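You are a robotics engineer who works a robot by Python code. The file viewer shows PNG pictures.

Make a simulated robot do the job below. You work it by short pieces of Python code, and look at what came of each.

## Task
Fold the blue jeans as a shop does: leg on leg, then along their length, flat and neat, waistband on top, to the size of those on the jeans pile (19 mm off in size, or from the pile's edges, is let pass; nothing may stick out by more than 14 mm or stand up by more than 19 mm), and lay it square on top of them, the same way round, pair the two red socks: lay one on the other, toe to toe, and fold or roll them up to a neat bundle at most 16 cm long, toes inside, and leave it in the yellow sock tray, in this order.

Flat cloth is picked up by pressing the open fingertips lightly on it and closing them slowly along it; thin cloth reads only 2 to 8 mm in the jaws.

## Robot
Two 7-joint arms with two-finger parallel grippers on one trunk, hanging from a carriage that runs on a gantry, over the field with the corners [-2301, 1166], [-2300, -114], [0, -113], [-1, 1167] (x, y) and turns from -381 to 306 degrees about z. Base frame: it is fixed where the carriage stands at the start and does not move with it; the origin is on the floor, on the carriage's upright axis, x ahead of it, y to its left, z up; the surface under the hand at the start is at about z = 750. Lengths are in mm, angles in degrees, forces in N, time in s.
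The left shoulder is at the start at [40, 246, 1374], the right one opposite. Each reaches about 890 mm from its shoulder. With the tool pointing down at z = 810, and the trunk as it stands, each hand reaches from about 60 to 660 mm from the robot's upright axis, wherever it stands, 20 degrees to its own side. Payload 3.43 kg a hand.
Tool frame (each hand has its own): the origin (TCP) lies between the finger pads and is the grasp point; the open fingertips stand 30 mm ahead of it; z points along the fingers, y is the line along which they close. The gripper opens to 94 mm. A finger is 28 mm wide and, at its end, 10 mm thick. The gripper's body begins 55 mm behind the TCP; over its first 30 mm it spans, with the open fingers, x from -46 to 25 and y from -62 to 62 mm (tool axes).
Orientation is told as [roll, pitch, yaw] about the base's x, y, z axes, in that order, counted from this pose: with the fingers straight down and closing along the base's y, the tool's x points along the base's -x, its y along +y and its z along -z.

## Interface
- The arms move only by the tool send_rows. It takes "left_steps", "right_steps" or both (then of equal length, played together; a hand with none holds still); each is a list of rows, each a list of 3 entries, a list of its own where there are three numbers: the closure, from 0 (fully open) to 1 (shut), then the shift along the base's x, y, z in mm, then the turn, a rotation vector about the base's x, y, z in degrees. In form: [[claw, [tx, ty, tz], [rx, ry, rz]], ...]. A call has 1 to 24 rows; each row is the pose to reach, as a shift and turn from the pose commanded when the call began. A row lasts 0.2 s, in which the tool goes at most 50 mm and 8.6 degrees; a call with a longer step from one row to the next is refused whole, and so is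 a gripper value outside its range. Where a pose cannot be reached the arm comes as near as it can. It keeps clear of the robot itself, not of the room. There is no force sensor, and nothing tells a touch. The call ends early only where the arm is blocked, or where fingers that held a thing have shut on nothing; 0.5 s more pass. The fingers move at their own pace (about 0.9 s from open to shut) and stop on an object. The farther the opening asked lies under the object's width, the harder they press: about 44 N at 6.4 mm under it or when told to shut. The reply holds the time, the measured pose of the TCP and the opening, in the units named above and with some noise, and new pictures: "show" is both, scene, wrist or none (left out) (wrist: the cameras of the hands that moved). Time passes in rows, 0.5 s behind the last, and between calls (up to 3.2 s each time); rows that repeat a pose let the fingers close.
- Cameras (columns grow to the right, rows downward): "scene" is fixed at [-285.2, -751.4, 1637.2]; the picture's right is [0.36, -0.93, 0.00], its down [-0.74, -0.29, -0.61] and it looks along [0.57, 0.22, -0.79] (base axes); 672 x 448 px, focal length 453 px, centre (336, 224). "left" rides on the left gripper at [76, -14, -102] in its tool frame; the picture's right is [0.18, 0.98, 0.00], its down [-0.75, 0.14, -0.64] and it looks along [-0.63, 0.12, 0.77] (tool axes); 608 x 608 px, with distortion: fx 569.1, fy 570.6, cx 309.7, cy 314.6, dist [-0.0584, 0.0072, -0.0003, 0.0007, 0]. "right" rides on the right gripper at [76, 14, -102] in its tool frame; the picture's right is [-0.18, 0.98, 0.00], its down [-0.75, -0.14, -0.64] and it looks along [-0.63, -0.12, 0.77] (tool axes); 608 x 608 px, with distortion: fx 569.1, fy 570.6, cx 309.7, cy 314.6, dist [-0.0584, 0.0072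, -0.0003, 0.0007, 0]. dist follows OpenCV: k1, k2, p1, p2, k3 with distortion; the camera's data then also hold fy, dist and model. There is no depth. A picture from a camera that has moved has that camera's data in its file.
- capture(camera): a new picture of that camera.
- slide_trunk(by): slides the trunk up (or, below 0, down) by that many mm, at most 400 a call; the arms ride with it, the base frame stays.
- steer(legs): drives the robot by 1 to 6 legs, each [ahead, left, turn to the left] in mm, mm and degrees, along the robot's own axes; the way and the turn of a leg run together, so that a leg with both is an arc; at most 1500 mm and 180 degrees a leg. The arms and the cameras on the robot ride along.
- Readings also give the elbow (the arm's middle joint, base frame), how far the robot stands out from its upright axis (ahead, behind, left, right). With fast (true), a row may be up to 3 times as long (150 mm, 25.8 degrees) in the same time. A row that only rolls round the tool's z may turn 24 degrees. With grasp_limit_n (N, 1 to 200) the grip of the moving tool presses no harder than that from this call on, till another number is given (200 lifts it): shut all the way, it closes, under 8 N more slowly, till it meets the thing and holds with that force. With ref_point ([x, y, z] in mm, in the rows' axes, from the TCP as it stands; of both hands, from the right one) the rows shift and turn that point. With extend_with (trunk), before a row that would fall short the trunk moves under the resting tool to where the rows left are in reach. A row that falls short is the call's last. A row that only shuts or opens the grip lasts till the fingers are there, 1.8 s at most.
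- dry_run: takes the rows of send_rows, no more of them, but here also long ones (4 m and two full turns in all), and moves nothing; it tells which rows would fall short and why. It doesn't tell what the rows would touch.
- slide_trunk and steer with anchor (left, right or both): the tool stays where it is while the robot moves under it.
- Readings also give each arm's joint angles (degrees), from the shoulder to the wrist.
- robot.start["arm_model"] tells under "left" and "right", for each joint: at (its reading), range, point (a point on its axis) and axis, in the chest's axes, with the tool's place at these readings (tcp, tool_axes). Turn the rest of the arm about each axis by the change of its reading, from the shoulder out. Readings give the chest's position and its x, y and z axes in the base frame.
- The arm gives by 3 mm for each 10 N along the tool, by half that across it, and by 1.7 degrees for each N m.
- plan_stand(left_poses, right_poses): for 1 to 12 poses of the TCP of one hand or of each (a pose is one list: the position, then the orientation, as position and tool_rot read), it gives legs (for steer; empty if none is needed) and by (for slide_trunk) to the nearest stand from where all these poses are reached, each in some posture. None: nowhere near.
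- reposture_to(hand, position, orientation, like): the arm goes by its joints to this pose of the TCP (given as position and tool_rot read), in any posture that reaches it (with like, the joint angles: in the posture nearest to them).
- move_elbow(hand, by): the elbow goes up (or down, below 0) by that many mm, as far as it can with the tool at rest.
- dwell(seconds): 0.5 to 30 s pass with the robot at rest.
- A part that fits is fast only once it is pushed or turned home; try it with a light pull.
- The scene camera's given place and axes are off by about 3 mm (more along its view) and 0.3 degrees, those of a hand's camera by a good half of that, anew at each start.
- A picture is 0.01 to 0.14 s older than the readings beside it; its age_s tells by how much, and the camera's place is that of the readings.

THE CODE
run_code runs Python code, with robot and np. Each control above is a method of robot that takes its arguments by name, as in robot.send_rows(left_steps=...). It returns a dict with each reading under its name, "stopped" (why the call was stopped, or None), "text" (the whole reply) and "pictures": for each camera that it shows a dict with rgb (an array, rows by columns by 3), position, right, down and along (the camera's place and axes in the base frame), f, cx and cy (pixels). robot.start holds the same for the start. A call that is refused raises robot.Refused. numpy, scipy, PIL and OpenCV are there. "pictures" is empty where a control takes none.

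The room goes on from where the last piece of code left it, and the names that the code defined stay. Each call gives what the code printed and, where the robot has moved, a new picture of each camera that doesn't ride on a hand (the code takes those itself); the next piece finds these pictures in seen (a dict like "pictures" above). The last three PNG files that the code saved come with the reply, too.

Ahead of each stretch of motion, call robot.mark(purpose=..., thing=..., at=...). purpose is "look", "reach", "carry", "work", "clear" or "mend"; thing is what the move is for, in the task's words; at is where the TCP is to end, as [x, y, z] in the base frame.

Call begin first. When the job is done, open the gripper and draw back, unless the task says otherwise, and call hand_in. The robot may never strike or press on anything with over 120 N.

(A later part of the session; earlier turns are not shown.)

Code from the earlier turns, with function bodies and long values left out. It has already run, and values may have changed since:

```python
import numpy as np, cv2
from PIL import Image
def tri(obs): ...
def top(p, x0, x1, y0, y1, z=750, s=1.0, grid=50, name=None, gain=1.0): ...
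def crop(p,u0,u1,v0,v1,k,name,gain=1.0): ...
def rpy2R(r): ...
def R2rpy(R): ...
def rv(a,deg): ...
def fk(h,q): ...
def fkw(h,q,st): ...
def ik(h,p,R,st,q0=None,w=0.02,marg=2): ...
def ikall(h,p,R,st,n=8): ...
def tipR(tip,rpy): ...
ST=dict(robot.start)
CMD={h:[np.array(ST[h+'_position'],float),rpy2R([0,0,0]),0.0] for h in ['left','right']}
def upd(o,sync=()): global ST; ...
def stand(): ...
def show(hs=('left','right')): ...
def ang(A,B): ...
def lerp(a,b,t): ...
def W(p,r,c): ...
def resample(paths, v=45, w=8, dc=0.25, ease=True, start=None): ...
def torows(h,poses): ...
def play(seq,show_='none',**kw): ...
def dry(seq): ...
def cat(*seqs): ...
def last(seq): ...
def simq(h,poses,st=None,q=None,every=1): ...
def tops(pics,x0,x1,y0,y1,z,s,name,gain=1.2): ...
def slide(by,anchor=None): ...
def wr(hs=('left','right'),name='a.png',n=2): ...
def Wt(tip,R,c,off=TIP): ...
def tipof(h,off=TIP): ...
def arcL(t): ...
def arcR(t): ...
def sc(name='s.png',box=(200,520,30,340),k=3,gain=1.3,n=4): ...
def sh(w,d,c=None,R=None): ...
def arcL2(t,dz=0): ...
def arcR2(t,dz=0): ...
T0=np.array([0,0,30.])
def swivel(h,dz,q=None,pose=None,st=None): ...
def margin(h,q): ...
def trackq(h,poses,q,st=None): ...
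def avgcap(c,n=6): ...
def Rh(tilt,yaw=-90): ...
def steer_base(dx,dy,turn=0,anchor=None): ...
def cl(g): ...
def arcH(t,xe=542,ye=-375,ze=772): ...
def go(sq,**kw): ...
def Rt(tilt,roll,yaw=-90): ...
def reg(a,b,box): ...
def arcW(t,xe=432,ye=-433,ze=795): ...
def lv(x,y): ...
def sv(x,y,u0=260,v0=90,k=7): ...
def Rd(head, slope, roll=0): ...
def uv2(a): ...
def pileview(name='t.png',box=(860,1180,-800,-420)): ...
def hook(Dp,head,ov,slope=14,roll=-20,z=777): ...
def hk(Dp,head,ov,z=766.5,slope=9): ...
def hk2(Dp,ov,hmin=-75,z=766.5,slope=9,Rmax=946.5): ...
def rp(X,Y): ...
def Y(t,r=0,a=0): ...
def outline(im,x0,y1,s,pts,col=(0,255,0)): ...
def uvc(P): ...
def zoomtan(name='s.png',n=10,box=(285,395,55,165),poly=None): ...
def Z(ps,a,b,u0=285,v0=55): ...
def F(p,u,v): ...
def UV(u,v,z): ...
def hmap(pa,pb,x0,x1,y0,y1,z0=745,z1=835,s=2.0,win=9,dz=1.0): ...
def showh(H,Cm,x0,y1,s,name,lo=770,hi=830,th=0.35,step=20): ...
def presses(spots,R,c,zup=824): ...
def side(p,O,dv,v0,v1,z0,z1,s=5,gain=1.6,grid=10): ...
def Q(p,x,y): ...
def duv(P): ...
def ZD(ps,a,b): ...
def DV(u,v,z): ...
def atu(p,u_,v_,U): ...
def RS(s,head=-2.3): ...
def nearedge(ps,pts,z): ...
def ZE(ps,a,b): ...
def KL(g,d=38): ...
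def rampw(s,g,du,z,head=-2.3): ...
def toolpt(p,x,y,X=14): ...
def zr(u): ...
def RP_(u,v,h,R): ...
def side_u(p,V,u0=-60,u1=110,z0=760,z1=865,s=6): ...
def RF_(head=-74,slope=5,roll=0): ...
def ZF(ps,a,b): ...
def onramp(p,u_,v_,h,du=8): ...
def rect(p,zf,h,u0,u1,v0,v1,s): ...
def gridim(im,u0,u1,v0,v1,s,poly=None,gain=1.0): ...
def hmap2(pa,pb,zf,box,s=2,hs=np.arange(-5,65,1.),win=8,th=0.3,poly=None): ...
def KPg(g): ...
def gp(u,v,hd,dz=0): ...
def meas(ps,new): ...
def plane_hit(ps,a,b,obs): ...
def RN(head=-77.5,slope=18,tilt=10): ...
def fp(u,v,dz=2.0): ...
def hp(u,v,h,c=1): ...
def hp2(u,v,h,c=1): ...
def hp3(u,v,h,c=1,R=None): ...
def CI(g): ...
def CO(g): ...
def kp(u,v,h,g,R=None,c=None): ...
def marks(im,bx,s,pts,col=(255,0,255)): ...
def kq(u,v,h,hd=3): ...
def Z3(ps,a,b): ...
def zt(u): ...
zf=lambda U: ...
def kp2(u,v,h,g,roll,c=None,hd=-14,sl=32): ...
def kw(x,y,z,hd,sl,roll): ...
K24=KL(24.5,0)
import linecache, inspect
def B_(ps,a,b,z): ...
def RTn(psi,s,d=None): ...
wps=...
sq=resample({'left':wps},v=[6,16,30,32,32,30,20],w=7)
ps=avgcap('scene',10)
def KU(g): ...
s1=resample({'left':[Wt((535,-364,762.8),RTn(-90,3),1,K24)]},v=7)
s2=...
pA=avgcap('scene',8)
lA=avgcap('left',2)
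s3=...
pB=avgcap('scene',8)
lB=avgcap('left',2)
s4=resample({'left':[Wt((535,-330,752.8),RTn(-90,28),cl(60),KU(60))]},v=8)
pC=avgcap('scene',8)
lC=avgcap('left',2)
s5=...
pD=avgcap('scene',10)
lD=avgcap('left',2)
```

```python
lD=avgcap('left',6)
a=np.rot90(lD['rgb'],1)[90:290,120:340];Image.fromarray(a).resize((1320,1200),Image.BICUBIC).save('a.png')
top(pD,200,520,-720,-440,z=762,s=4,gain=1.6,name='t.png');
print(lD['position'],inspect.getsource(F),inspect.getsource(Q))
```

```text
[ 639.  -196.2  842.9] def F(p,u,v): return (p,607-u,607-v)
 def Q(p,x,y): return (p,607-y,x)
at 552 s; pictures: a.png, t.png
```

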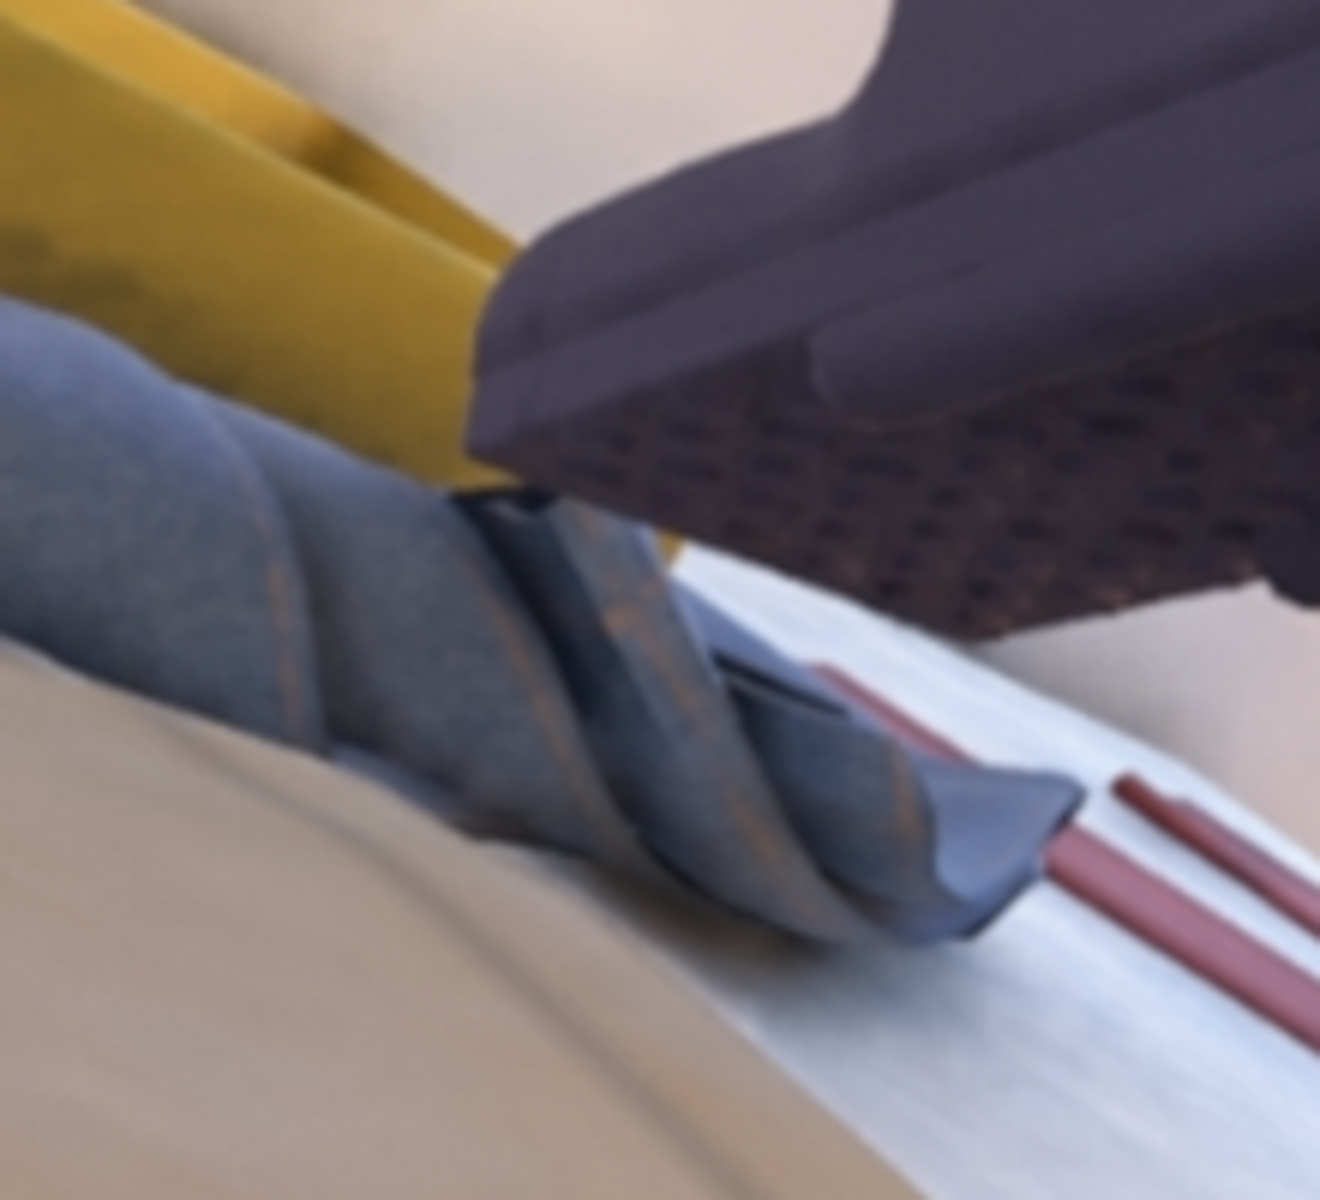

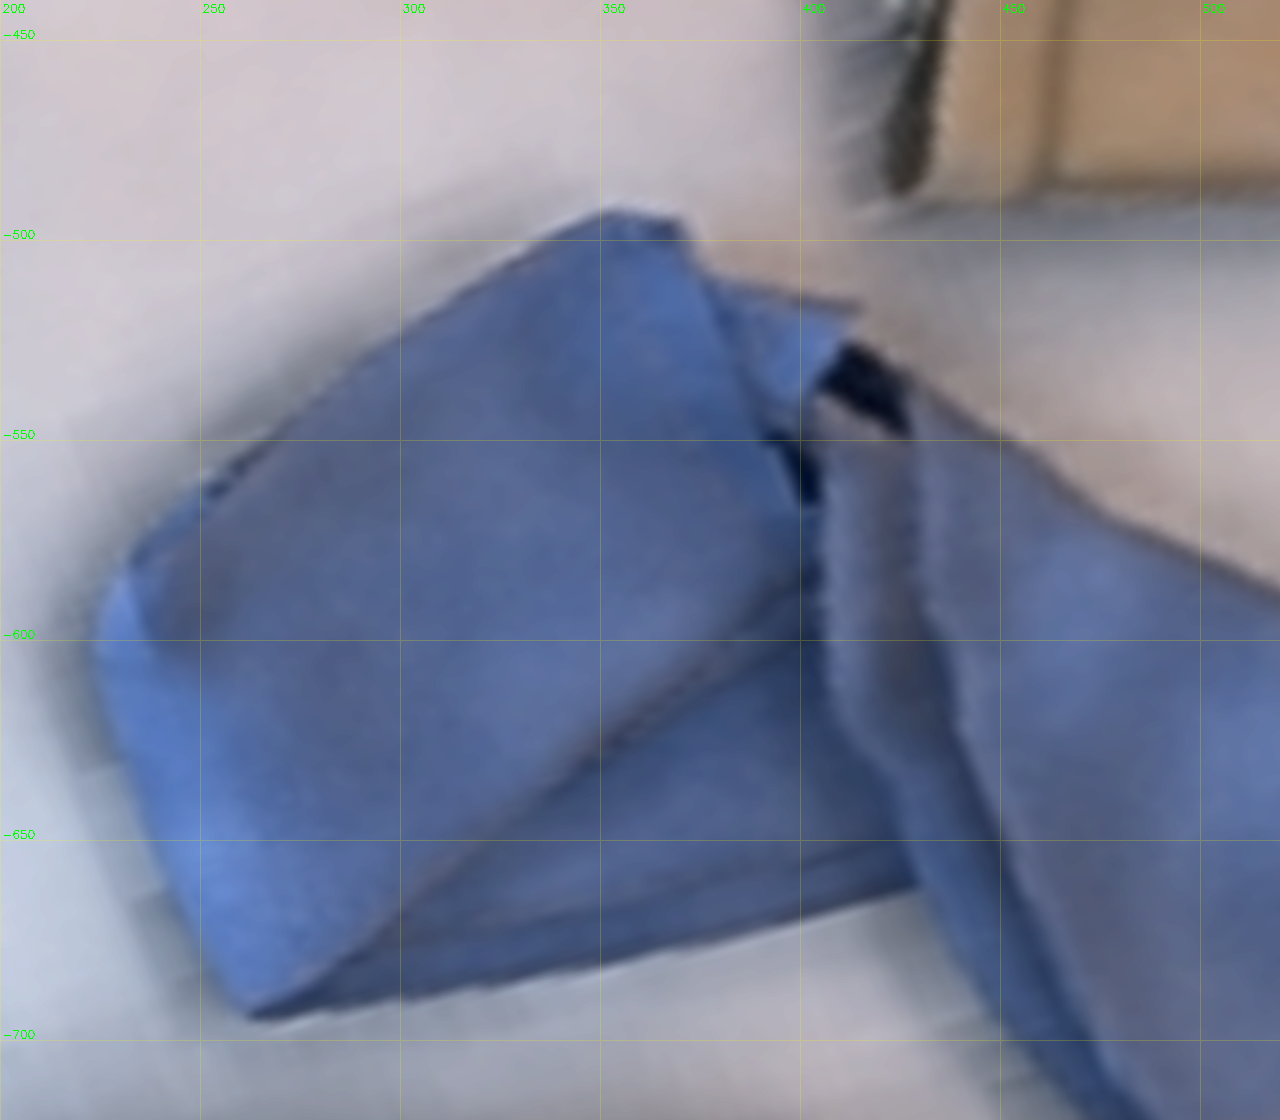

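```python
def YY(t,r=0,a=0,flip=False): return Y(t,r,a)@(rv([0,0,1],180) if flip else np.eye(3))
def hemseq(flip):
    return [Wt((390,-535,860),YY(0,0,25,flip),0,T0),Wt((390,-540,775),YY(0,0,25,flip),0,T0),Wt((330,-590,950),YY(15,0,15,flip),0,T0),Wt((480,-560,1250),YY(40,0,10,flip),0,T0),Wt((640,-500,1420),YY(55,0,0,flip),0,T0),Wt((800,-380,1420),YY(60,0,0,flip),0,T0),
     Wt((720,-370,1300),YY(50,0,0,flip),0,T0),Wt((540,-370,1130),YY(35,0,0,flip),0,T0),Wt((370,-365,940),YY(15,0,0,flip),0,T0),Wt((470,-365,930),YY(-20,0,0,flip),0,T0),Wt((570,-365,800),YY(-60,0,0,flip),0,T0),
     Wt((850,-400,860),YY(5,0,0,flip),0,T0),Wt((850,-400,752),YY(5,0,0,flip),0,T0),Wt((650,-400,980),YY(10,0,0,flip),0,T0),Wt((420,-400,810),YY(45,0,0,flip),0,T0)]
for flip in (False,True):
  ws=hemseq(flip);s_=resample({'left':ws[1:]},v=70,w=15,start={'left':ws[0]})['left']
  for th,z in ((-65,1200),(-72,1150),(-72,1230),(-80,1230),(-72,1300)):
    st=(0,-110,z,th);best=None
    for e,a,q,el in ikall('left',ws[0][0],ws[0][1],st,4):
        if e>1: continue
        w,mm,ez,qs=trackq('left',s_,q,st)
        if best is None or w-mm*.1<best[0]-best[1]*.1: best=(w,mm,ez,q,qs[-1].round())
    print(flip,th,z,best)
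```

```text
False -65 1200 (np.float64(74.27415434159018), 2.000000000000001, np.float64(1083.5767579049286), array([ 90.,  28., -98.,  81., -82.,   1., 143.]), array([ 102.,    2., -141.,  108.,  -82.,  -13.,  170.]))
False -72 1150 (np.float64(139.57261112932687), 2.000000000000014, np.float64(1093.2931377924178), array([ 100.,   39., -104.,   93.,  -82.,    8.,  150.]), array([ 111.,   12., -142.,  119.,  -82.,   -8.,  170.]))
False -72 1230 (np.float64(128.79547516161836), 2.000000000000014, np.float64(1120.2415020968215), array([ 84.,  39., -94.,  87., -82.,  -4., 145.]), array([  97.,   11., -142.,  109.,  -82.,  -16.,  170.]))
False -80 1230 (np.float64(215.76565278901253), 2.000000000000006, np.float64(1111.4932143560031), array([ 83.,  52., -93.,  97., -82.,  -5., 150.]), array([  98.,   23., -143.,  115.,  -82.,  -18.,  170.]))
False -72 1300 (np.float64(149.8750654831754), 2.000000000000001, np.float64(960.8793460483907), array([  18.,    0.,   -2.,   92.,    3., -110.,    6.]), array([  16.,   39.,  -55.,  107.,   -8., -109.,   39.]))
True -65 1200 (np.float64(74.29792780771953), 2.000000000000001, np.float64(1083.569108526745), array([ 90.,  28., -98.,  81., -82.,   1., -37.]), array([ 102.,    2., -142.,  109.,  -82.,  -13.,   -9.]))
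True -72 1150 (np.float64(139.66017262115693), 2.000000000000014, np.float64(1093.2990821478218), array([ 100.,   39., -104.,   93.,  -82.,    8.,  -30.]), array([ 111.,    8., -143.,  121.,  -82.,   -8.,   -3.]))
True -72 1230 (np.float64(128.8821853734315), 2.000000000000014, np.float64(1120.2411361039478), array([ 84.,  39., -94.,  87., -82.,  -4., -35.]), array([  98.,    8., -145.,  110.,  -82.,  -16.,   -3.]))
True -80 1230 (np.float64(145.22450094035005), 2.0000000000000036, np.float64(1151.0862548637467), array([117., -19., 145., 103.,  41.,  15.,  27.]), array([107., -21., 145., 125.,  21., -18.,  -7.]))
True -72 1300 (np.float64(110.63402939986216), 2.000000000000001, np.float64(1121.6640738223327), array([ 69.,  37., -82.,  80., -82., -15., -42.]), array([  86.,    8., -144.,   98.,  -82.,  -23.,   -7.]))
at 552 s; pictures: none, as the robot has not moved
```

```python
ws=hemseq(True)
for th,z in ((-72,1230),(-55,1230),(-45,1230),(-55,1100),(-55,1350)):
    st=(0,-110,z,th);print(th,z)
    q=np.array([90,28,-98,81,-82,1,-37.]);out=[]
    for i,w in enumerate(ws):
        q,e,a,el=ik('left',w[0],w[1],st,q);out.append('%d:%.0f/%.0f'%(i,e+3*a,margin('left',q)))
    print('  ',' '.join(out))
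for w in ws[3:9]:
    print(w[0].round(),ikall('left',w[0],w[1],(0,-110,1230,-55),5)[:2])
```

```text
-72 1230
   0:0/5 1:0/14 2:0/2 3:45/2 4:70/2 5:52/2 6:112/2 7:61/2 8:0/8 9:0/2 10:0/2 11:14/2 12:28/2 13:0/5 14:0/2
-55 1230
   0:0/6 1:0/13 2:0/2 3:33/2 4:25/2 5:0/2 6:0/2 7:0/2 8:0/16 9:0/13 10:19/7 11:60/2 12:81/2 13:0/6 14:0/5
-45 1230
   0:0/8 1:0/7 2:35/2 3:56/2 4:34/2 5:5/2 6:0/3 7:0/2 8:0/13 9:0/21 10:55/4 11:95/2 12:119/2 13:0/8 14:0/4
-55 1100
   0:0/2 1:0/9 2:1/2 3:73/2 4:70/2 5:42/2 6:18/2 7:0/2 8:0/16 9:0/8 10:0/2 11:59/2 12:58/2 13:0/6 14:0/2
-55 1350
   0:0/17 1:0/15 2:0/3 3:7/2 4:0/2 5:0/2 6:0/5 7:0/6 8:0/17 9:0/13 10:77/8 11:85/2 12:129/2 13:0/2 14:0/2
[ 461. -563. 1273.] [(np.float64(26.8), np.float64(1.9), array([122., -21., 145.,  22.,  82.,  85.,  60.]), array([ 303., -297., 1380.])), (np.float64(51.6), np.float64(2.5), array([ 102.,  -21.,  -53.,    6.,   56., -113.,  114.]), array([ 276., -328., 1312.]))]
[ 615. -500. 1437.] [(np.float64(0.0), np.float64(0.0), array([128., -21.,  93.,  28.,  81.,  44.,  30.]), array([ 298., -267., 1430.])), (np.float64(0.1), np.float64(0.0), array([128., -21.,  93.,  28.,  81.,  44.,  30.]), array([ 298., -267., 1430.]))]
[ 774. -380. 1435.] [(np.float64(0.0), np.float64(0.0), array([ 103.,   23.,  -61.,   42.,   82., -106.,   61.]), array([ 492., -192., 1320.])), (np.float64(0.0), np.float64(0.0), array([  92.,   32.,  -38.,   67.,   10., -105.,  122.]), array([ 529., -150., 1263.]))]
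[ 697. -370. 1319.] [(np.float64(11.6), np.float64(7.2), array([-33., 145.,  46.,  85., -82.,  -7., -93.]), array([ 470.,  -46., 1461.])), (np.float64(18.5), np.float64(7.4), array([  67.,   33.,  -22.,   93.,    0., -113.,  135.]), array([ 528., -129., 1144.]))]
[ 523. -370. 1155.] [(np.float64(0.0), np.float64(0.0), array([ 142.,   24., -133.,  110.,  -82.,   10.,  -56.]), array([ 444., -109., 1466.])), (np.float64(43.1), np.float64(21.8), array([  31.,   26.,  -16.,  126.,   -0., -113.,  151.]), array([446., -73., 982.]))]
[ 362. -365.  969.] [(np.float64(0.0), np.float64(0.0), array([ 109.,   25., -112.,  120.,  -82.,    0.,  -33.]), array([ 494., -187., 1323.])), (np.float64(0.0), np.float64(0.0), array([ 109.,   25., -112.,  120.,  -82.,    0.,  -33.]), array([ 494., -187., 1323.]))]
at 552 s; pictures: none, as the robot has not moved
```

```python
def simtrunk(h,sts,q=None,pose=None):
    q=np.array(ST[h+'_joint angles'] if q is None else q);pose=CMD[h] if pose is None else pose;worst=0;mm=99
    for a,b in zip(sts[:-1],sts[1:]):
        for f in np.linspace(0,1,9)[1:]:
            st=tuple(np.array(a)*(1-f)+np.array(b)*f);q,e,an,el=ik(h,pose[0],pose[1],st,q);worst=max(worst,e+3*an);mm=min(mm,margin(h,q))
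    return round(worst,1),round(mm),q.round(),el.round()
A=(0,-110,961,-96.1);Bt=(0,-110,961,-55);Bz=(0,-110,1350,-96.1);C=(0,-110,1350,-55)
for nm,sts in (('turn first',[A,Bt,C]),('rise first',[A,Bz,C]),('rise part',[A,(0,-110,1100,-96.1),(0,-110,1100,-55),C])):
    print(nm,simtrunk('left',sts),simtrunk('right',sts))
q=simtrunk('left',[A,Bt,C])[2]
for flip in (True,False):
    wps=[Wt((500,-400,880),rv([0,0,1],-10 if flip else 50)@Rd(-100,65,-90),cl(60),T0),Wt((400,-525,860),YY(0,0,25,flip),cl(50),T0)]
    sq=resample({'left':wps},v=45,w=8)
    w,mm,ez,qs=trackq('left',sq['left'],q,C);print(flip,len(sq['left']),w,mm,qs[-1].round())
    s_=resample({'left':hemseq(flip)[1:10]},v=70,w=15,start=last(sq))['left']
    w,mm,ez,qs=trackq('left',s_,qs[-1],C);print('  ',w,mm,np.array(qs)[::3].round())
```

```text
turn first (np.float64(170.4), 2, array([-64., 111.,   1., 109.,  17.,   7., -14.]), array([ 554.,   80., 1375.])) (np.float64(158.9), 2, array([  74.,   81., -106.,  139.,  -82.,  -59.,  170.]), array([-406., -536., 1319.]))
rise first (np.float64(8.7), 2, array([ 13.,  61., -59.,  79.,  -3.,  27., -41.]), array([ 489.,  115., 1171.])) (np.float64(2.2), 2, array([  72.,   81., -104.,  139.,  -82.,  -59.,  170.]), array([-406., -535., 1317.]))
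rise part (np.float64(0.0), 7, array([ 19.,  63., -70.,  79.,   4.,  27., -36.]), array([ 500.,  106., 1182.])) (np.float64(125.2), 2, array([  72.,   81., -104.,  139.,  -82.,  -59.,  170.]), array([-406., -535., 1317.]))
True 13 234.0808685690181 2.000000000000007 [-64. 145.  32. 110. -21.   2. -31.]
   299.3430560901746 2.000000000000007 [[ -64.  145.   30.  111.  -19.    1.  -32.]
 [ -64.  145.   38.  113.  -25.   -2.  -36.]
 [ -64.  145.   60.  109.  -52.   -4.  -44.]
 [ -64.  145.   80.  100.  -82.  -14.  -62.]
 [ -50.  145.   71.   88.  -82.  -22.  -89.]
 [ -46.  145.   56.   71.  -82.  -24. -103.]
 [ -45.  145.   46.   99.  -82.  -11.  -73.]
 [ -62.  145.   57.  115.  -82.  -11.  -50.]
 [ -64.  145.   40.  125.  -46.  -11.  -46.]
 [ -64.  145.   23.  101.  -22.   27.  -60.]]
False 19 234.1154544829747 2.000000000000007 [-64. 145.  32. 110. -21.   2. 149.]
   299.3765130689153 2.000000000000007 [[-64. 145.  30. 111. -19.   1. 148.]
 [-64. 145.  38. 113. -25.  -2. 144.]
 [-64. 145.  60. 109. -52.  -4. 136.]
 [-64. 145.  80. 100. -82. -14. 118.]
 [-50. 145.  71.  88. -82. -22.  91.]
 [-46. 145.  56.  71. -82. -24.  77.]
 [-45. 145.  46.  99. -82. -11. 107.]
 [-62. 145.  57. 115. -82. -11. 130.]
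 [-64. 145.  40. 125. -46. -11. 134.]
 [-64. 145.  23. 101. -22.  27. 120.]]
at 552 s; pictures: none, as the robot has not moved
```

```python
for flip in (True,False):
    wps=[Wt((505,-390,880),rv([0,0,1],-10 if flip else 50)@Rd(-100,65,-90),cl(60),T0),Wt((400,-525,860),YY(0,0,25,flip),cl(50),T0)]
    sq=resample({'left':wps},v=45,w=8)
    w,mm,ez,qs=trackq('left',sq['left'],np.array(ST['left_joint angles']));print(flip,len(sq['left']),round(w,1),mm,qs[-1].round())
    for sts in ([A,Bt,C],[A,Bz,C]):
        r=simtrunk('left',sts,qs[-1],wps[-1]);print('   ',r)
    s_=resample({'left':hemseq(flip)[1:10]},v=70,w=15,start=last(sq))['left']
    w,mm,ez,qs=trackq('left',s_,r[2],C);print('  ',w,mm,np.array(qs)[::3].round())
for p in ((-180,-601,990),(-230,-600,1000)):
  for rp in ((-19,-29,-30),(-10,-15,-20),(0,-20,-110),(0,0,-20),(0,-30,-100)):
    sq=resample({'right':[W(p,rp,0)]});w,mm,ez,qs=trackq('right',sq['right'],np.array(ST['right_joint angles']))
    print(p,rp,round(w,1),round(mm),qs[-1].round(),simtrunk('right',[A,Bz,C],qs[-1],sq['right'][-1]))
```

```text
True 13 150.7 2.000000000000014 [ -0. 145.  -5. 118. -53.  44. -18.]
    (np.float64(234.1), 2, array([-64., 145.,  32., 110., -21.,   2., -31.]), array([ 527., -119., 1452.]))
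    (np.float64(234.1), 2, array([-64., 145.,  32., 110., -21.,   2., -31.]), array([ 527., -119., 1452.]))
   299.3433121726013 2.000000000000007 [[ -64.  145.   30.  111.  -19.    1.  -32.]
 [ -64.  145.   38.  113.  -25.   -2.  -36.]
 [ -64.  145.   60.  109.  -52.   -4.  -44.]
 [ -64.  145.   80.  100.  -82.  -14.  -62.]
 [ -50.  145.   71.   88.  -82.  -22.  -89.]
 [ -46.  145.   56.   71.  -82.  -24. -103.]
 [ -45.  145.   46.   99.  -82.  -11.  -73.]
 [ -62.  145.   57.  115.  -82.  -11.  -50.]
 [ -64.  145.   40.  125.  -46.  -11.  -46.]
 [ -64.  145.   23.  101.  -22.   27.  -60.]]
False 19 273.2 2.000000000000014 [ -0. 140.  -1. 118. -60.  42. 160.]
    (np.float64(234.1), 2, array([-64., 145.,  32., 110., -21.,   2., 149.]), array([ 527., -119., 1452.]))
    (np.float64(234.1), 2, array([-64., 145.,  32., 110., -21.,   2., 149.]), array([ 527., -119., 1452.]))
   299.3764862745586 2.000000000000007 [[-64. 145.  30. 111. -19.   1. 148.]
 [-64. 145.  38. 113. -25.  -2. 144.]
 [-64. 145.  60. 109. -52.  -4. 136.]
 [-64. 145.  80. 100. -82. -14. 118.]
 [-50. 145.  71.  88. -82. -22.  91.]
 [-46. 145.  56.  71. -82. -24.  77.]
 [-45. 145.  46.  99. -82. -11. 107.]
 [-62. 145.  57. 115. -82. -11. 130.]
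 [-64. 145.  40. 125. -46. -11. 134.]
 [-64. 145.  23. 101. -22.  27. 120.]]
(-180, -601, 990) (-19, -29, -30) 0.0 12 [ 146.   39. -115.  113.  -58.   19.  110.] (np.float64(0.0), 2, array([ 102.,  118., -136.,  139.,  -30.,  -40.,   65.]), array([-508., -354., 1299.]))
(-180, -601, 990) (-10, -15, -20) 0.0 12 [ 146.   29. -120.   99.  -64.   39.   89.] (np.float64(0.0), 2, array([ 116.,  108., -135.,  133.,  -63.,  -26.,   76.]), array([-486., -418., 1292.]))
(-180, -601, 990) (0, -20, -110) 12.0 2 [ 143.   20. -114.   95.  -82.   30.  170.] (np.float64(43.9), 2, array([-35.,  68.,  21., 134., -82., -43., 170.]), array([-464., -431., 1237.]))
(-180, -601, 990) (0, 0, -20) 0.0 9 [ 147.   10. -131.   83.  -75.   58.   72.] (np.float64(0.0), 2, array([ 123.,   88., -143.,  126.,  -73.,  -11.,   90.]), array([-434., -509., 1345.]))
(-180, -601, 990) (0, -30, -100) 1.7 2 [ 139.   28. -105.  106.  -82.   15.  170.] (np.float64(24.1), 2, array([-30.,  70.,  10., 138., -82., -57., 170.]), array([-458., -444., 1239.]))
(-230, -600, 1000) (-19, -29, -30) 0.0 12 [ 148.   45. -118.  112.  -60.   22.  102.] (np.float64(0.0), 2, array([ 101.,  130., -128.,  138.,  -36.,  -31.,   57.]), array([-514., -284., 1292.]))
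(-230, -600, 1000) (-10, -15, -20) 0.0 12 [ 148.   33. -123.   98.  -67.   41.   81.] (np.float64(0.0), 2, array([ 115.,  120., -126.,  132.,  -69.,  -22.,   66.]), array([-501., -356., 1270.]))
(-230, -600, 1000) (0, -20, -110) 0.0 2 [ 146.   26. -116.   98.  -82.   29.  168.] (np.float64(26.4), 2, array([-54.,  69.,  40., 135., -82., -39., 170.]), array([-483., -413., 1270.]))
(-230, -600, 1000) (0, 0, -20) 0.0 6 [ 149.   14. -135.   82.  -78.   59.   65.] (np.float64(0.0), 2, array([ 119.,  101., -132.,  125.,  -82.,  -12.,   80.]), array([-470., -455., 1311.]))
(-230, -600, 1000) (0, -30, -100) 0.0 6 [ 147.   33. -115.  108.  -76.   18.  166.] (np.float64(5.8), 2, array([  73.,  102., -104.,  140.,  -57.,  -50.,  162.]), array([-480., -442., 1355.]))
at 552 s; pictures: none, as the robot has not moved
```

```python
for dz in (140,200,260):
  st=(0,-110,961+dz,-96.1);c0=sh(CMD['left'],(0,0,dz))
  for flip in (True,False):
    wps=[Wt((505,-390,870+dz/2),rv([0,0,1],-10 if flip else 50)@Rd(-100,60,-90),cl(60),T0),Wt((400,-525,860),YY(0,0,25,flip),cl(50),T0)]
    sq=resample({'left':wps},v=45,w=8,start={'left':c0})
    w,mm,ez,qs=trackq('left',sq['left'],np.array(ST['left_joint angles']),st);print(dz,flip,len(sq['left']),round(w,1),round(mm),np.array(qs)[[3,6,9,-1]].round().tolist())
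for z in (1100,1200):
  for flip in (True,False):
    print(z,flip,ikall('left',*Wt((400,-525,860),YY(0,0,25,flip),0,T0)[:2],(0,-110,z,-96.1),6)[:3])
```

```text
140 True 12 107.1 2 [[-27.0, 145.0, -100.0, 127.0, 82.0, 24.0, 8.0], [28.0, 145.0, -54.0, 135.0, -26.0, 25.0, -4.0], [-1.0, 140.0, -25.0, 128.0, -32.0, 24.0, -7.0], [-16.0, 144.0, -13.0, 123.0, -32.0, 26.0, -9.0]]
140 False 19 167.3 2 [[-20.0, 145.0, -112.0, 142.0, 82.0, 10.0, 16.0], [-31.0, 145.0, -101.0, 142.0, 82.0, -2.0, 33.0], [-40.0, 145.0, -90.0, 142.0, 82.0, -10.0, 54.0], [-17.0, 115.0, 11.0, 120.0, -71.0, 17.0, 160.0]]
200 True 12 69.2 2 [[-32.0, 145.0, -98.0, 129.0, 82.0, 20.0, 6.0], [25.0, 140.0, -57.0, 135.0, -24.0, 19.0, -6.0], [-6.0, 131.0, -24.0, 127.0, -35.0, 15.0, -9.0], [-25.0, 137.0, -9.0, 122.0, -35.0, 17.0, -11.0]]
200 False 19 134.2 2 [[-23.0, 145.0, -110.0, 142.0, 82.0, 8.0, 17.0], [-37.0, 145.0, -97.0, 142.0, 82.0, -6.0, 34.0], [57.0, 117.0, -51.0, 142.0, -82.0, -5.0, 92.0], [-28.0, 112.0, 13.0, 119.0, -66.0, 9.0, 160.0]]
260 True 12 25.1 2 [[-38.0, 145.0, -95.0, 131.0, 82.0, 15.0, 5.0], [31.0, 132.0, -62.0, 134.0, -30.0, 12.0, -10.0], [7.0, 103.0, -24.0, 123.0, -62.0, 2.0, -19.0], [-38.0, 120.0, 7.0, 117.0, -49.0, 6.0, -18.0]]
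260 False 19 80.1 2 [[-26.0, 144.0, -108.0, 142.0, 82.0, 7.0, 18.0], [-42.0, 145.0, -92.0, 142.0, 82.0, -10.0, 35.0], [66.0, 114.0, -66.0, 142.0, -82.0, -14.0, 92.0], [-42.0, 112.0, 17.0, 116.0, -59.0, 3.0, 159.0]]
1100 True [(np.float64(0.0), np.float64(0.0), array([-19., 112.,  15., 120., -75.,  15., -20.]), array([ 542., -281., 1218.])), (np.float64(51.0), np.float64(25.7), array([  -1.,    6.,   27.,  136.,   15., -113.,  170.]), array([ 289., -205.,  765.])), (np.float64(51.0), np.float64(25.7), array([  -1.,    6.,   27.,  136.,   15., -113.,  170.]), array([ 289., -205.,  765.]))]
1100 False [(np.float64(0.0), np.float64(0.0), array([-16., 143., -12., 123., -34.,  26., 170.]), array([ 437., -300., 1348.])), (np.float64(0.0), np.float64(0.0), array([-14., 127.,  -1., 122., -56.,  21., 164.]), array([ 502., -284., 1289.])), (np.float64(21.0), np.float64(8.4), array([157.,  15., 145., 125.,   7.,  26., 170.]), array([ 328., -337., 1387.]))]
1200 True [(np.float64(0.0), np.float64(0.0), array([ 92., -20., 100., 115.,  81.,  -2.,  26.]), array([ 121., -494., 1205.])), (np.float64(0.0), np.float64(0.0), array([-34., 142., -11., 120., -24.,  14.,  -8.]), array([ 436., -370., 1400.])), (np.float64(0.0), np.float64(0.0), array([  94.,   81., -102.,  115.,  -82.,   -3.,  -25.]), array([ 560., -293., 1199.]))]
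1200 False [(np.float64(0.0), np.float64(0.0), array([  94.,   81., -102.,  115.,  -82.,   -3.,  155.]), array([ 560., -293., 1199.])), (np.float64(0.0), np.float64(0.0), array([  94.,   81., -102.,  115.,  -82.,   -3.,  155.]), array([ 560., -293., 1199.])), (np.float64(0.1), np.float64(0.0), array([  94.,   81., -102.,  115.,  -82.,   -3.,  155.]), array([ 560., -293., 1199.]))]
at 552 s; pictures: none, as the robot has not moved
```

```python
q0=np.array(ST['left_joint angles'])
for z in (1200,1240):
  st=(0,-110,z,-96.1)
  w_=Wt((410,-520,875),YY(0,0,25,True),0,T0)
  q1,e,a,el=ik('left',w_[0],w_[1],st,np.array([94,81,-102,115,-82,-3,-25.]),marg=8);print(z,q1.round(),e,a,el.round(),R2rpy(w_[1]))
  for f in np.linspace(0,1,9):
    p,R,pts=fkw('left',q0*(1-f)+q1*f,st);print('  ',p.round(),R[:,2].round(2),pts[3].round())
  print(simtrunk('right',[A,st]))
```

```text
1200 [ 128.   80. -139.  116.  -76.    1.  -25.] 8.555662314918068 0.8987696889454762 [ 560. -289. 1231.] [  0.   0. 115.]
   [ 544. -277. 1053.] [-0.2  -0.85 -0.49] [ 473. -124. 1443.]
   [ 529. -285.  960.] [-0.24 -0.82 -0.53] [ 509.  -84. 1387.]
   [ 486. -310.  879.] [-0.35 -0.74 -0.57] [ 539.  -69. 1324.]
   [ 429. -345.  821.] [-0.48 -0.62 -0.61] [ 560.  -78. 1263.]
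   [ 376. -382.  789.] [-0.59 -0.46 -0.66] [ 574. -109. 1214.]
   [ 341. -416.  780.] [-0.62 -0.27 -0.74] [ 580. -154. 1183.]
   [ 334. -451.  792.] [-0.53 -0.11 -0.84] [ 579. -205. 1176.]
   [ 359. -488.  829.] [-0.32 -0.02 -0.95] [ 572. -253. 1193.]
   [ 407. -525.  899.] [-0.01 -0.01 -1.  ] [ 560. -289. 1231.]
(np.float64(0.0), 10, array([ 125.,   20., -127.,  121.,  -62.,  -17.,  162.]), array([-372., -392., 1369.]))
1240 [ 103.   81. -117.  114.  -76.   -4.  -27.] 0.009723556272269564 0.0034081137509450908 [ 561. -290. 1243.] [  0.   0. 115.]
   [ 544. -277. 1093.] [-0.2  -0.85 -0.49] [ 473. -124. 1483.]
   [ 534. -288. 1003.] [-0.24 -0.8  -0.55] [ 508.  -95. 1434.]
   [ 503. -311.  924.] [-0.32 -0.71 -0.62] [ 537.  -85. 1380.]
   [ 460. -340.  864.] [-0.42 -0.59 -0.69] [ 558.  -92. 1327.]
   [ 418. -372.  826.] [-0.5  -0.43 -0.75] [ 573. -115. 1280.]
   [ 388. -406.  810.] [-0.51 -0.27 -0.82] [ 580. -152. 1246.]
   [ 376. -441.  817.] [-0.42 -0.12 -0.9 ] [ 580. -197. 1227.]
   [ 385. -479.  847.] [-0.25 -0.02 -0.97] [ 573. -245. 1226.]
   [ 410. -520.  905.] [-0. -0. -1.] [ 561. -290. 1243.]
(np.float64(0.0), 10, array([ 120.,   19., -129.,  119.,  -60.,  -22.,  162.]), array([-366., -408., 1386.]))
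at 552 s; pictures: none, as the robot has not moved
```

```python
robot.mark(purpose='reach',thing='blue jeans: hems',at=[410,-520,905])
slide(260,'right');show()
wps=[Wt((500,-430,960),rv([0,0,1],-10)@Rd(-100,50,-90),cl(60),T0),Wt((415,-520,885),YY(0,0,25,True),cl(60),T0)]
sq=resample({'left':wps},v=45,w=8);dry(sq);simq('left',sq['left'],every=2)
```

```text
None None
t 556.6 stopped None stand [  -0.  -110.1 1220.3  -96.1]
  left [543.2, -277.6, 1072.9] [60.6, -5.8, 170.0] gap 60.5 err [0. 0. 0.] q [13.1, 142.6, -124.7, 127.6, 72.7, 34.7, 3.5] el [473.0, -125.0, 1463.0]
  right [-179.8, -600.9, 988.8] [-19.2, -29.4, -68.3] gap 93.9 err [0. 0. 0.] q [122.1, 19.4, -128.2, 119.8, -60.3, -19.7, 162.4] el [-368.0, -401.0, 1378.0]
dry 13 every row is in reach
left 0 [ 539. -294. 1062.] 0.0 0.0 [  10.  142. -120.  129.   70.   32.    1.] [ 475. -143. 1465.]
left 2 [ 520. -362. 1016.] 0.0 0.0 [ -1. 142. -99. 132.  55.  19.  -2.] [ 474. -202. 1466.]
left 4 [ 501. -419.  979.] 0.0 0.0 [-11. 142. -77. 131.  41.  11.   1.] [ 466. -255. 1463.]
left 6 [ 478. -446.  962.] 0.0 0.0 [-16. 145. -63. 130.  28.  10.  -1.] [ 447. -284. 1468.]
left 8 [ 455. -473.  945.] 0.0 0.0 [-19. 145. -46. 128.  10.  11.  -3.] [ 441. -304. 1464.]
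left 10 [ 432. -500.  928.] 0.0 0.0 [-26. 145. -30. 124.  -6.  13.  -5.] [ 431. -340. 1450.]
left 12 [ 415. -520.  915.] 0.0 0.0 [-33. 145. -17. 120. -18.  15.  -8.] [ 423. -370. 1432.]
at 557 s; pictures: scene
```

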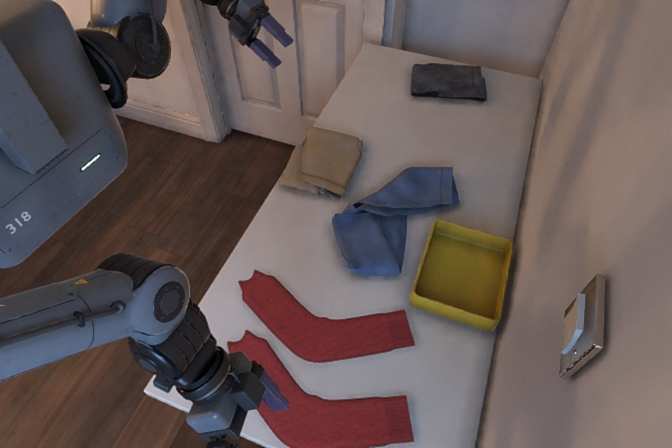

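```python
w_=Wt((420,-515,905),YY(0,0,25,True),cl(60),T0)
q1,e,a,el=ik('left',w_[0],w_[1],stand(),np.array([70,90,-85,115,-70,-3,-25.]),marg=6);print(q1.round(),e,el.round())
try:
    o=robot.reposture_to(hand='left',position=w_[0].tolist(),orientation=[float(x) for x in R2rpy(w_[1])],like=q1.round(1).tolist());upd(o,['left']);print(o['stopped']);show(['left'])
    p1=avgcap('left',4);Image.fromarray(p1['rgb'][::-1,::-1]).resize((1216,1216),Image.BICUBIC).save('a.png')
except robot.Refused as ex: print('refused',ex)
```

```text
[-22. 120.  -3. 120. -53.  11. -20.] 0.023617388757972164 [ 524. -299. 1362.]
None
t 560.7 stopped None stand [-1.000e-01 -1.100e+02  1.221e+03 -9.610e+01]
  left [419.8, -514.8, 934.6] [0.2, 0.2, 115.1] gap 60.5 err [0. 0. 0.] q [-22.3, 119.8, -3.0, 119.8, -52.5, 10.9, -20.1] el [524.0, -299.0, 1364.0]
at 561 s; pictures: scene, a.png
```

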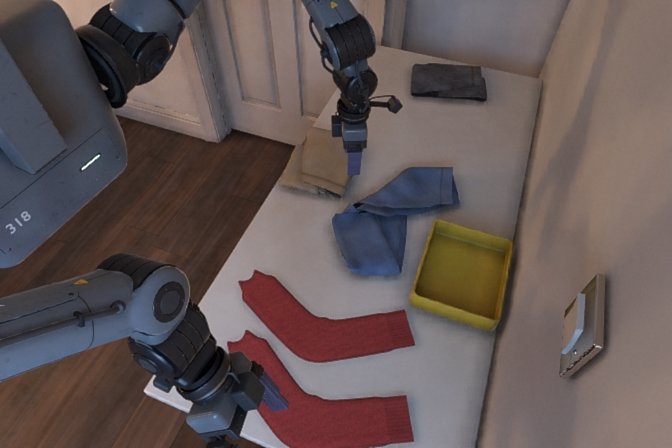

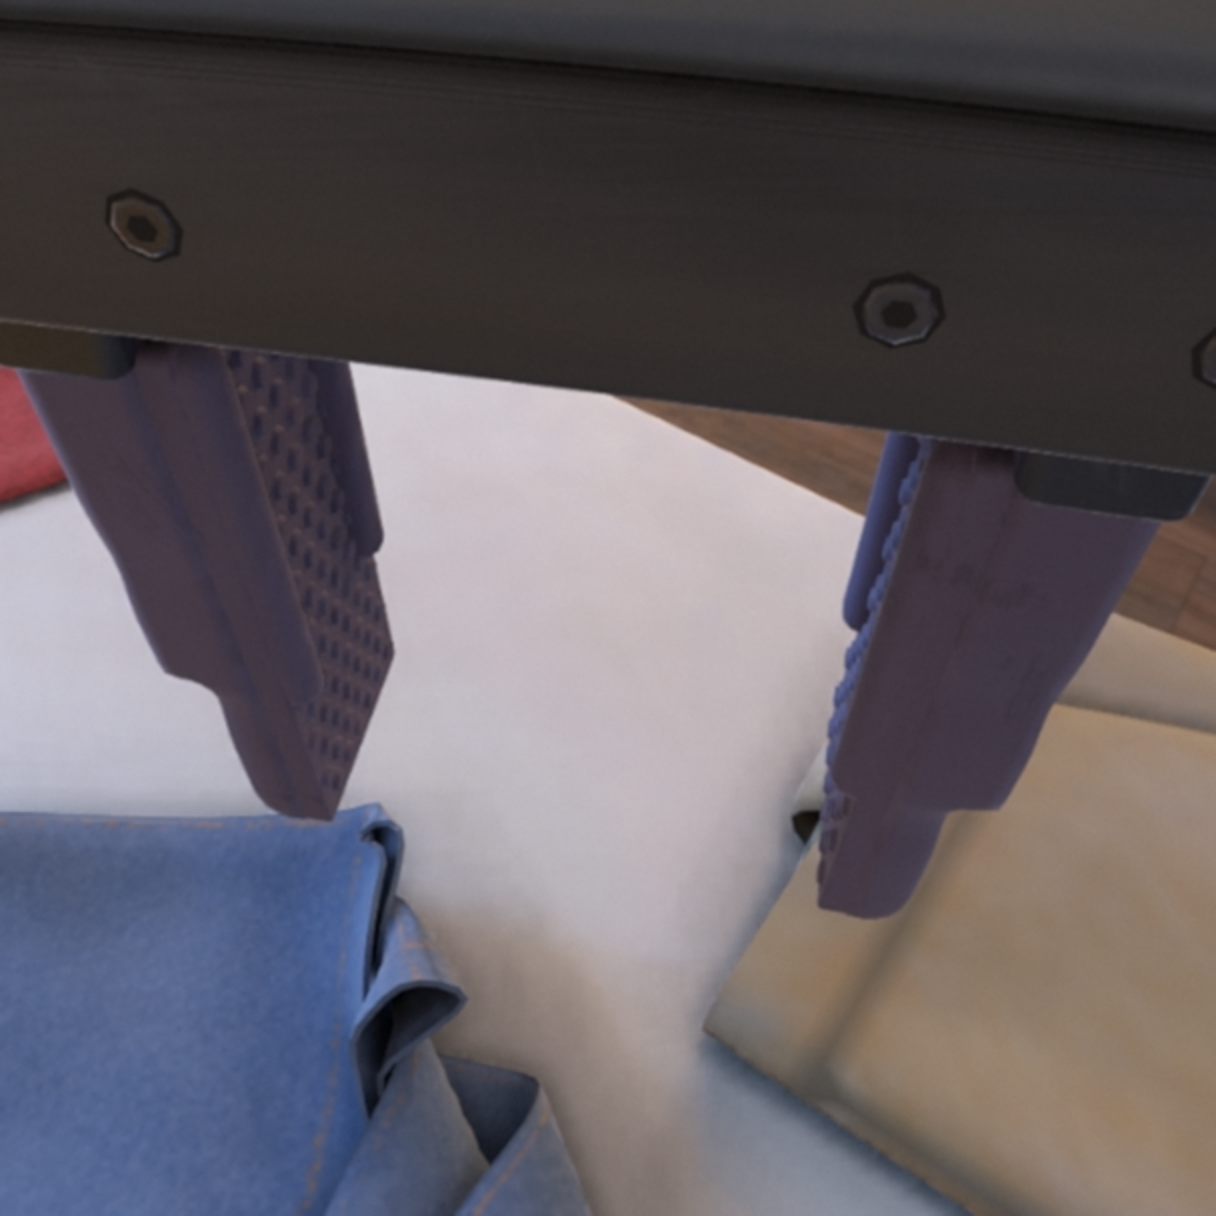

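```python
CMD['left'][2]=cl(60)
go(resample({'left':[Wt((392,-570,870),YY(0,0,25,True),cl(60),T0)]},v=30));show(['left'])
p2=avgcap('left',4);Image.fromarray(p2['rgb'][::-1,::-1]).resize((1216,1216),Image.BICUBIC).save('a.png')
ps=sc('s.png',box=(320,440,170,280),k=9,gain=1.6,n=8)
```

```text
dry 4 every row is in reach
t 562.0 stopped None stand [-1.000e-01 -1.100e+02  1.221e+03 -9.610e+01]
  left [392.3, -569.6, 900.3] [-0.3, 0.1, 115.1] gap 60.5 err [0.3 0.4 0.3] q [-43.5, 127.1, 11.4, 110.2, -46.3, 12.3, -15.3] el [488.0, -369.0, 1352.0]
at 562 s; pictures: scene, a.png, s.png
```

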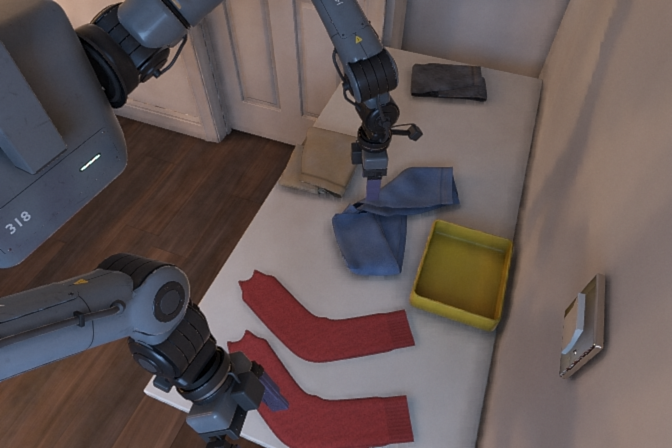

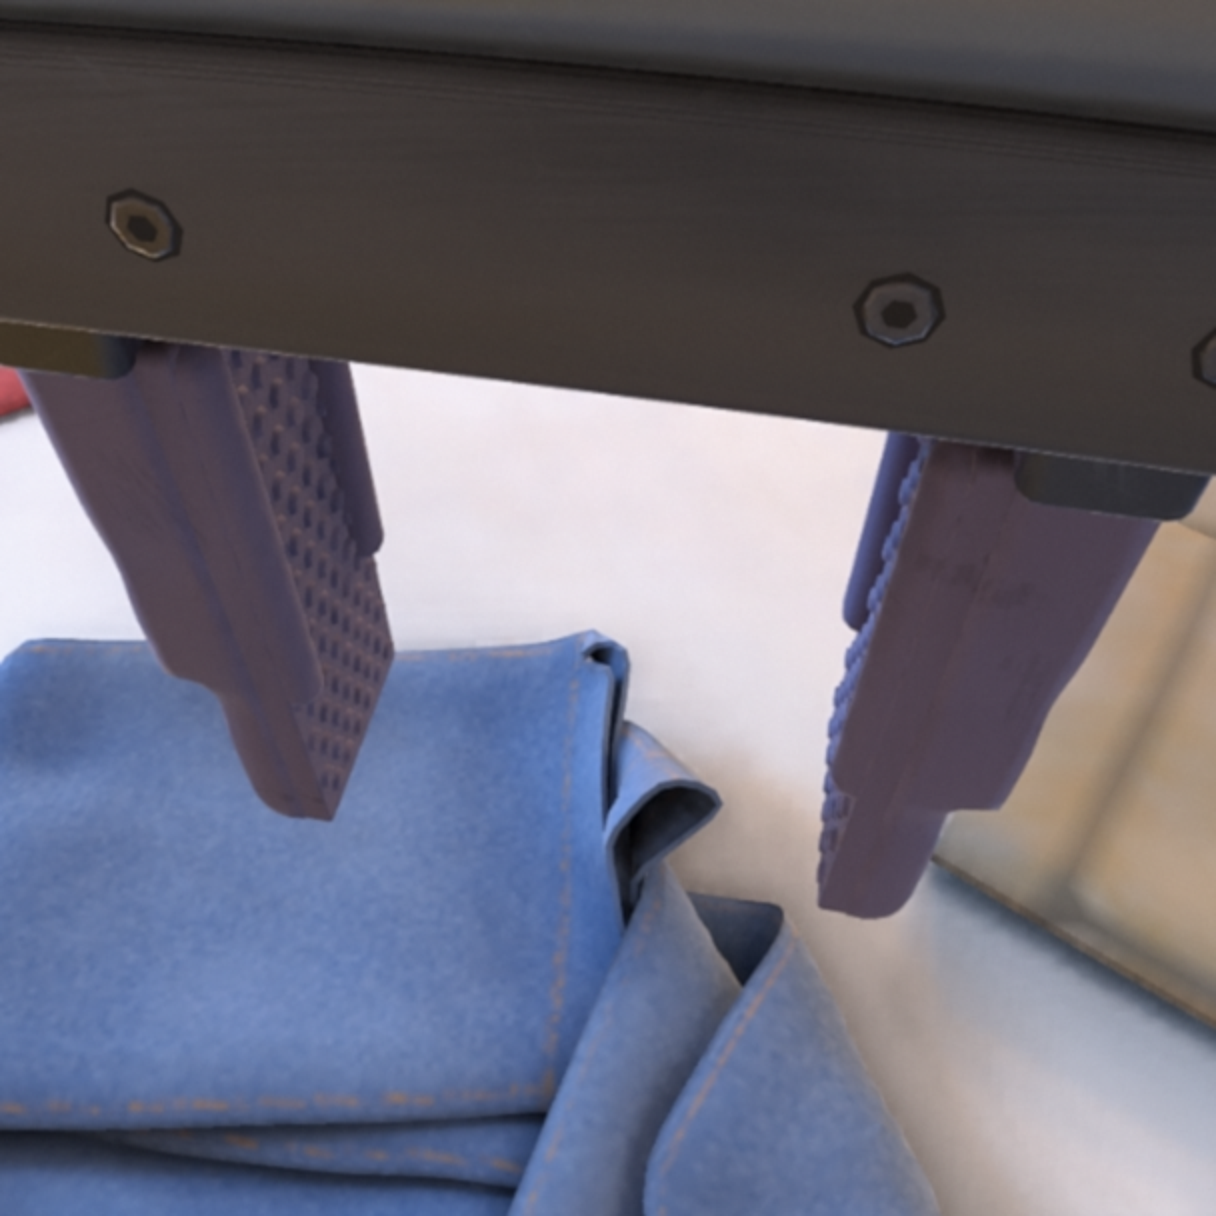

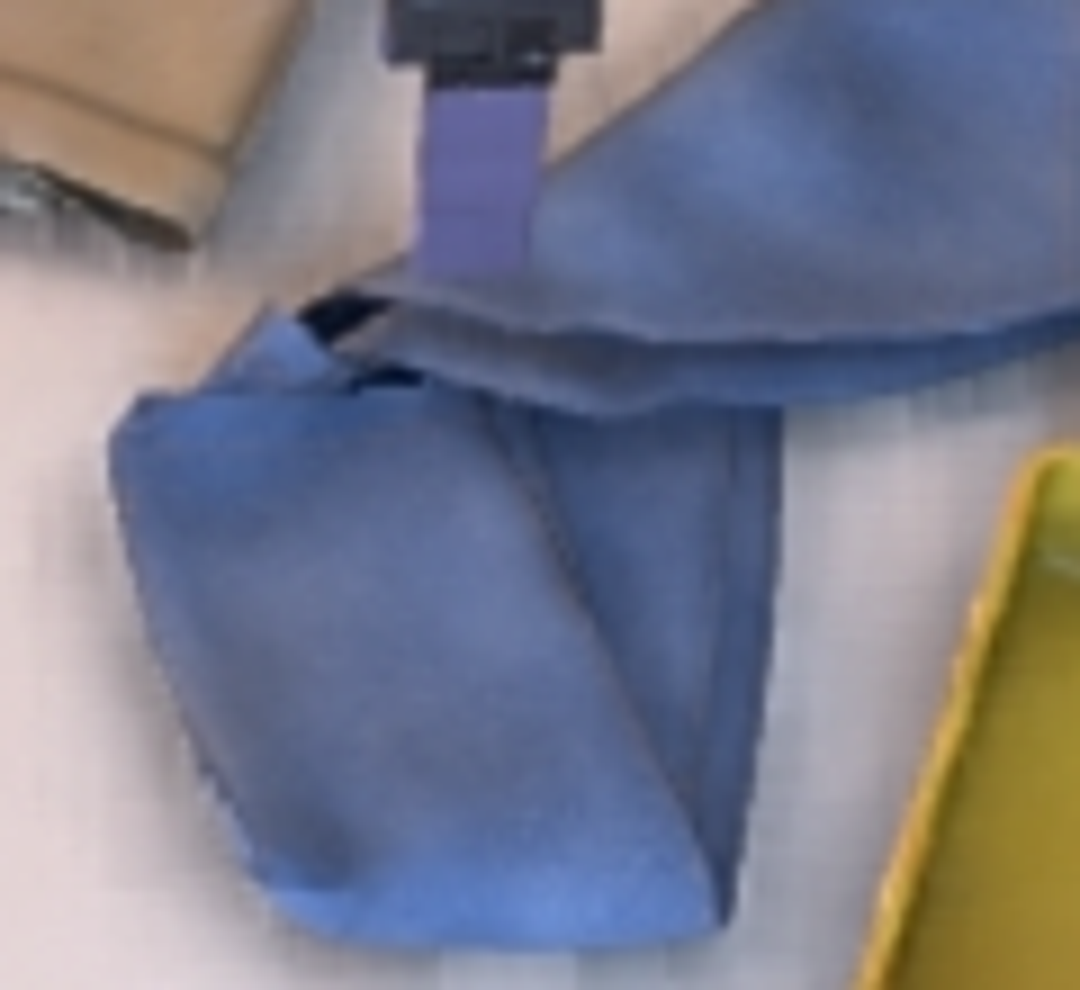

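```python
def bandseq(flip=True):
    return [Wt((575,-735,850),YY(0,0,104,flip),0,T0),Wt((570,-735,751),YY(-5,0,104,flip),0,T0),Wt((540,-670,950),YY(-25,0,70,flip),0,T0),Wt((430,-610,1200),YY(-55,0,25,flip),0,T0),Wt((330,-560,1420),YY(-75,0,5,flip),0,T0),Wt((250,-380,1420),YY(-75,0,0,flip),0,T0),
     Wt((450,-390,1290),YY(-60,0,0,flip),0,T0),Wt((680,-400,1060),YY(-35,0,0,flip),0,T0),Wt((855,-400,770),YY(-5,0,0,flip),0,T0),Wt((650,-400,990),YY(10,0,0,flip),0,T0),Wt((425,-400,810),YY(45,0,0,flip),0,T0)]
ws=bandseq();print(R2rpy(ws[0][1]))
for th,z in ((-96,1100),(-96,1160),(-105,1221),(-85,1100),(-85,1200),(-75,1300)):
    st=(0,-110,z,th)
    q=np.array([95,45,-100,50,-82,-20,30.]);out=[];qq=[]
    for i,w in enumerate(ws):
        if i:
            for p in resample({'left':[w]},v=70,w=15,ease=False,start={'left':ws[i-1]})['left']: q,e,a,el=ik('left',p[0],p[1],st,q)
        else: q,e,a,el=ik('left',w[0],w[1],st,q)
        out.append('%d:%.0f/%.0f'%(i,e+3*a,margin('left',q)));qq.append(q.round().astype(int).tolist())
    print(th,z,' '.join(out));print('    ',qq[1],qq[4],qq[5],qq[8],qq[10])
```

```text
[   0.    0. -166.]
-96 1100 0:9/2 1:0/18 2:0/2 3:29/2 4:11/2 5:0/15 6:0/2 7:0/11 8:0/12 9:0/2 10:20/2
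     [95, 48, -127, 37, -66, 27, 15] [168, 56, -133, 62, -59, 96, -17] [155, 79, -79, 99, -60, 77, 18] [-54, 106, -40, 37, 17, 67, -56] [-54, 145, 21, 142, -82, -7, 7]
-96 1160 0:4/2 1:0/21 2:0/11 3:20/2 4:2/2 5:0/2 6:0/6 7:0/17 8:13/2 9:0/2 10:17/2
     [86, 45, -126, 30, -59, 30, 16] [168, 60, -134, 68, -79, 92, -39] [168, 89, -99, 111, -48, 76, 25] [-64, 104, -21, 39, -4, 60, -74] [-64, 145, 21, 139, -80, -16, 11]
-105 1221 0:0/10 1:0/27 2:0/18 3:0/2 4:0/13 5:0/22 6:0/2 7:0/20 8:9/8 9:35/2 10:47/2
     [73, 59, -109, 34, -57, 20, 13] [36, 108, 4, 86, -71, 83, -28] [126, 108, -54, 122, -47, 78, 26] [4, 76, -93, 10, 0, 69, -74] [-64, 145, 1, 138, -58, -23, 8]
-85 1100 0:34/2 1:9/2 2:0/15 3:0/13 4:0/8 5:0/13 6:119/2 7:225/2 8:29/2 9:172/2 10:39/2
     [89, 24, -145, 18, -55, 49, 23] [151, 40, -127, 48, -62, 107, -29] [124, 64, -50, 92, -71, 73, 4] [87, 60, -145, 13, -65, 57, -127] [123, 25, -145, 137, -82, -2, 3]
-85 1200 0:31/2 1:21/2 2:77/2 3:0/6 4:0/5 5:0/30 6:0/12 7:0/18 8:65/2 9:0/2 10:66/2
     [77, 23, -145, 13, -40, 47, 33] [141, 54, -108, 64, -79, 88, -44] [108, 84, -54, 114, -32, 74, 23] [-64, 114, -10, 54, -12, 43, -79] [-64, 145, 26, 131, -72, -19, -8]
-75 1300 0:77/2 1:89/2 2:0/3 3:0/6 4:0/34 5:0/24 6:36/2 7:48/2 8:67/2 9:0/5 10:0/2
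     [69, 12, -145, 11, -25, 36, 42] [123, 57, -108, 81, -13, 81, 3] [130, 81, -101, 120, -13, 71, 15] [60, 44, -145, 7, -14, 55, -80] [86, 12, -144, 101, -82, -24, -5]
at 562 s; pictures: none, as the robot has not moved
```

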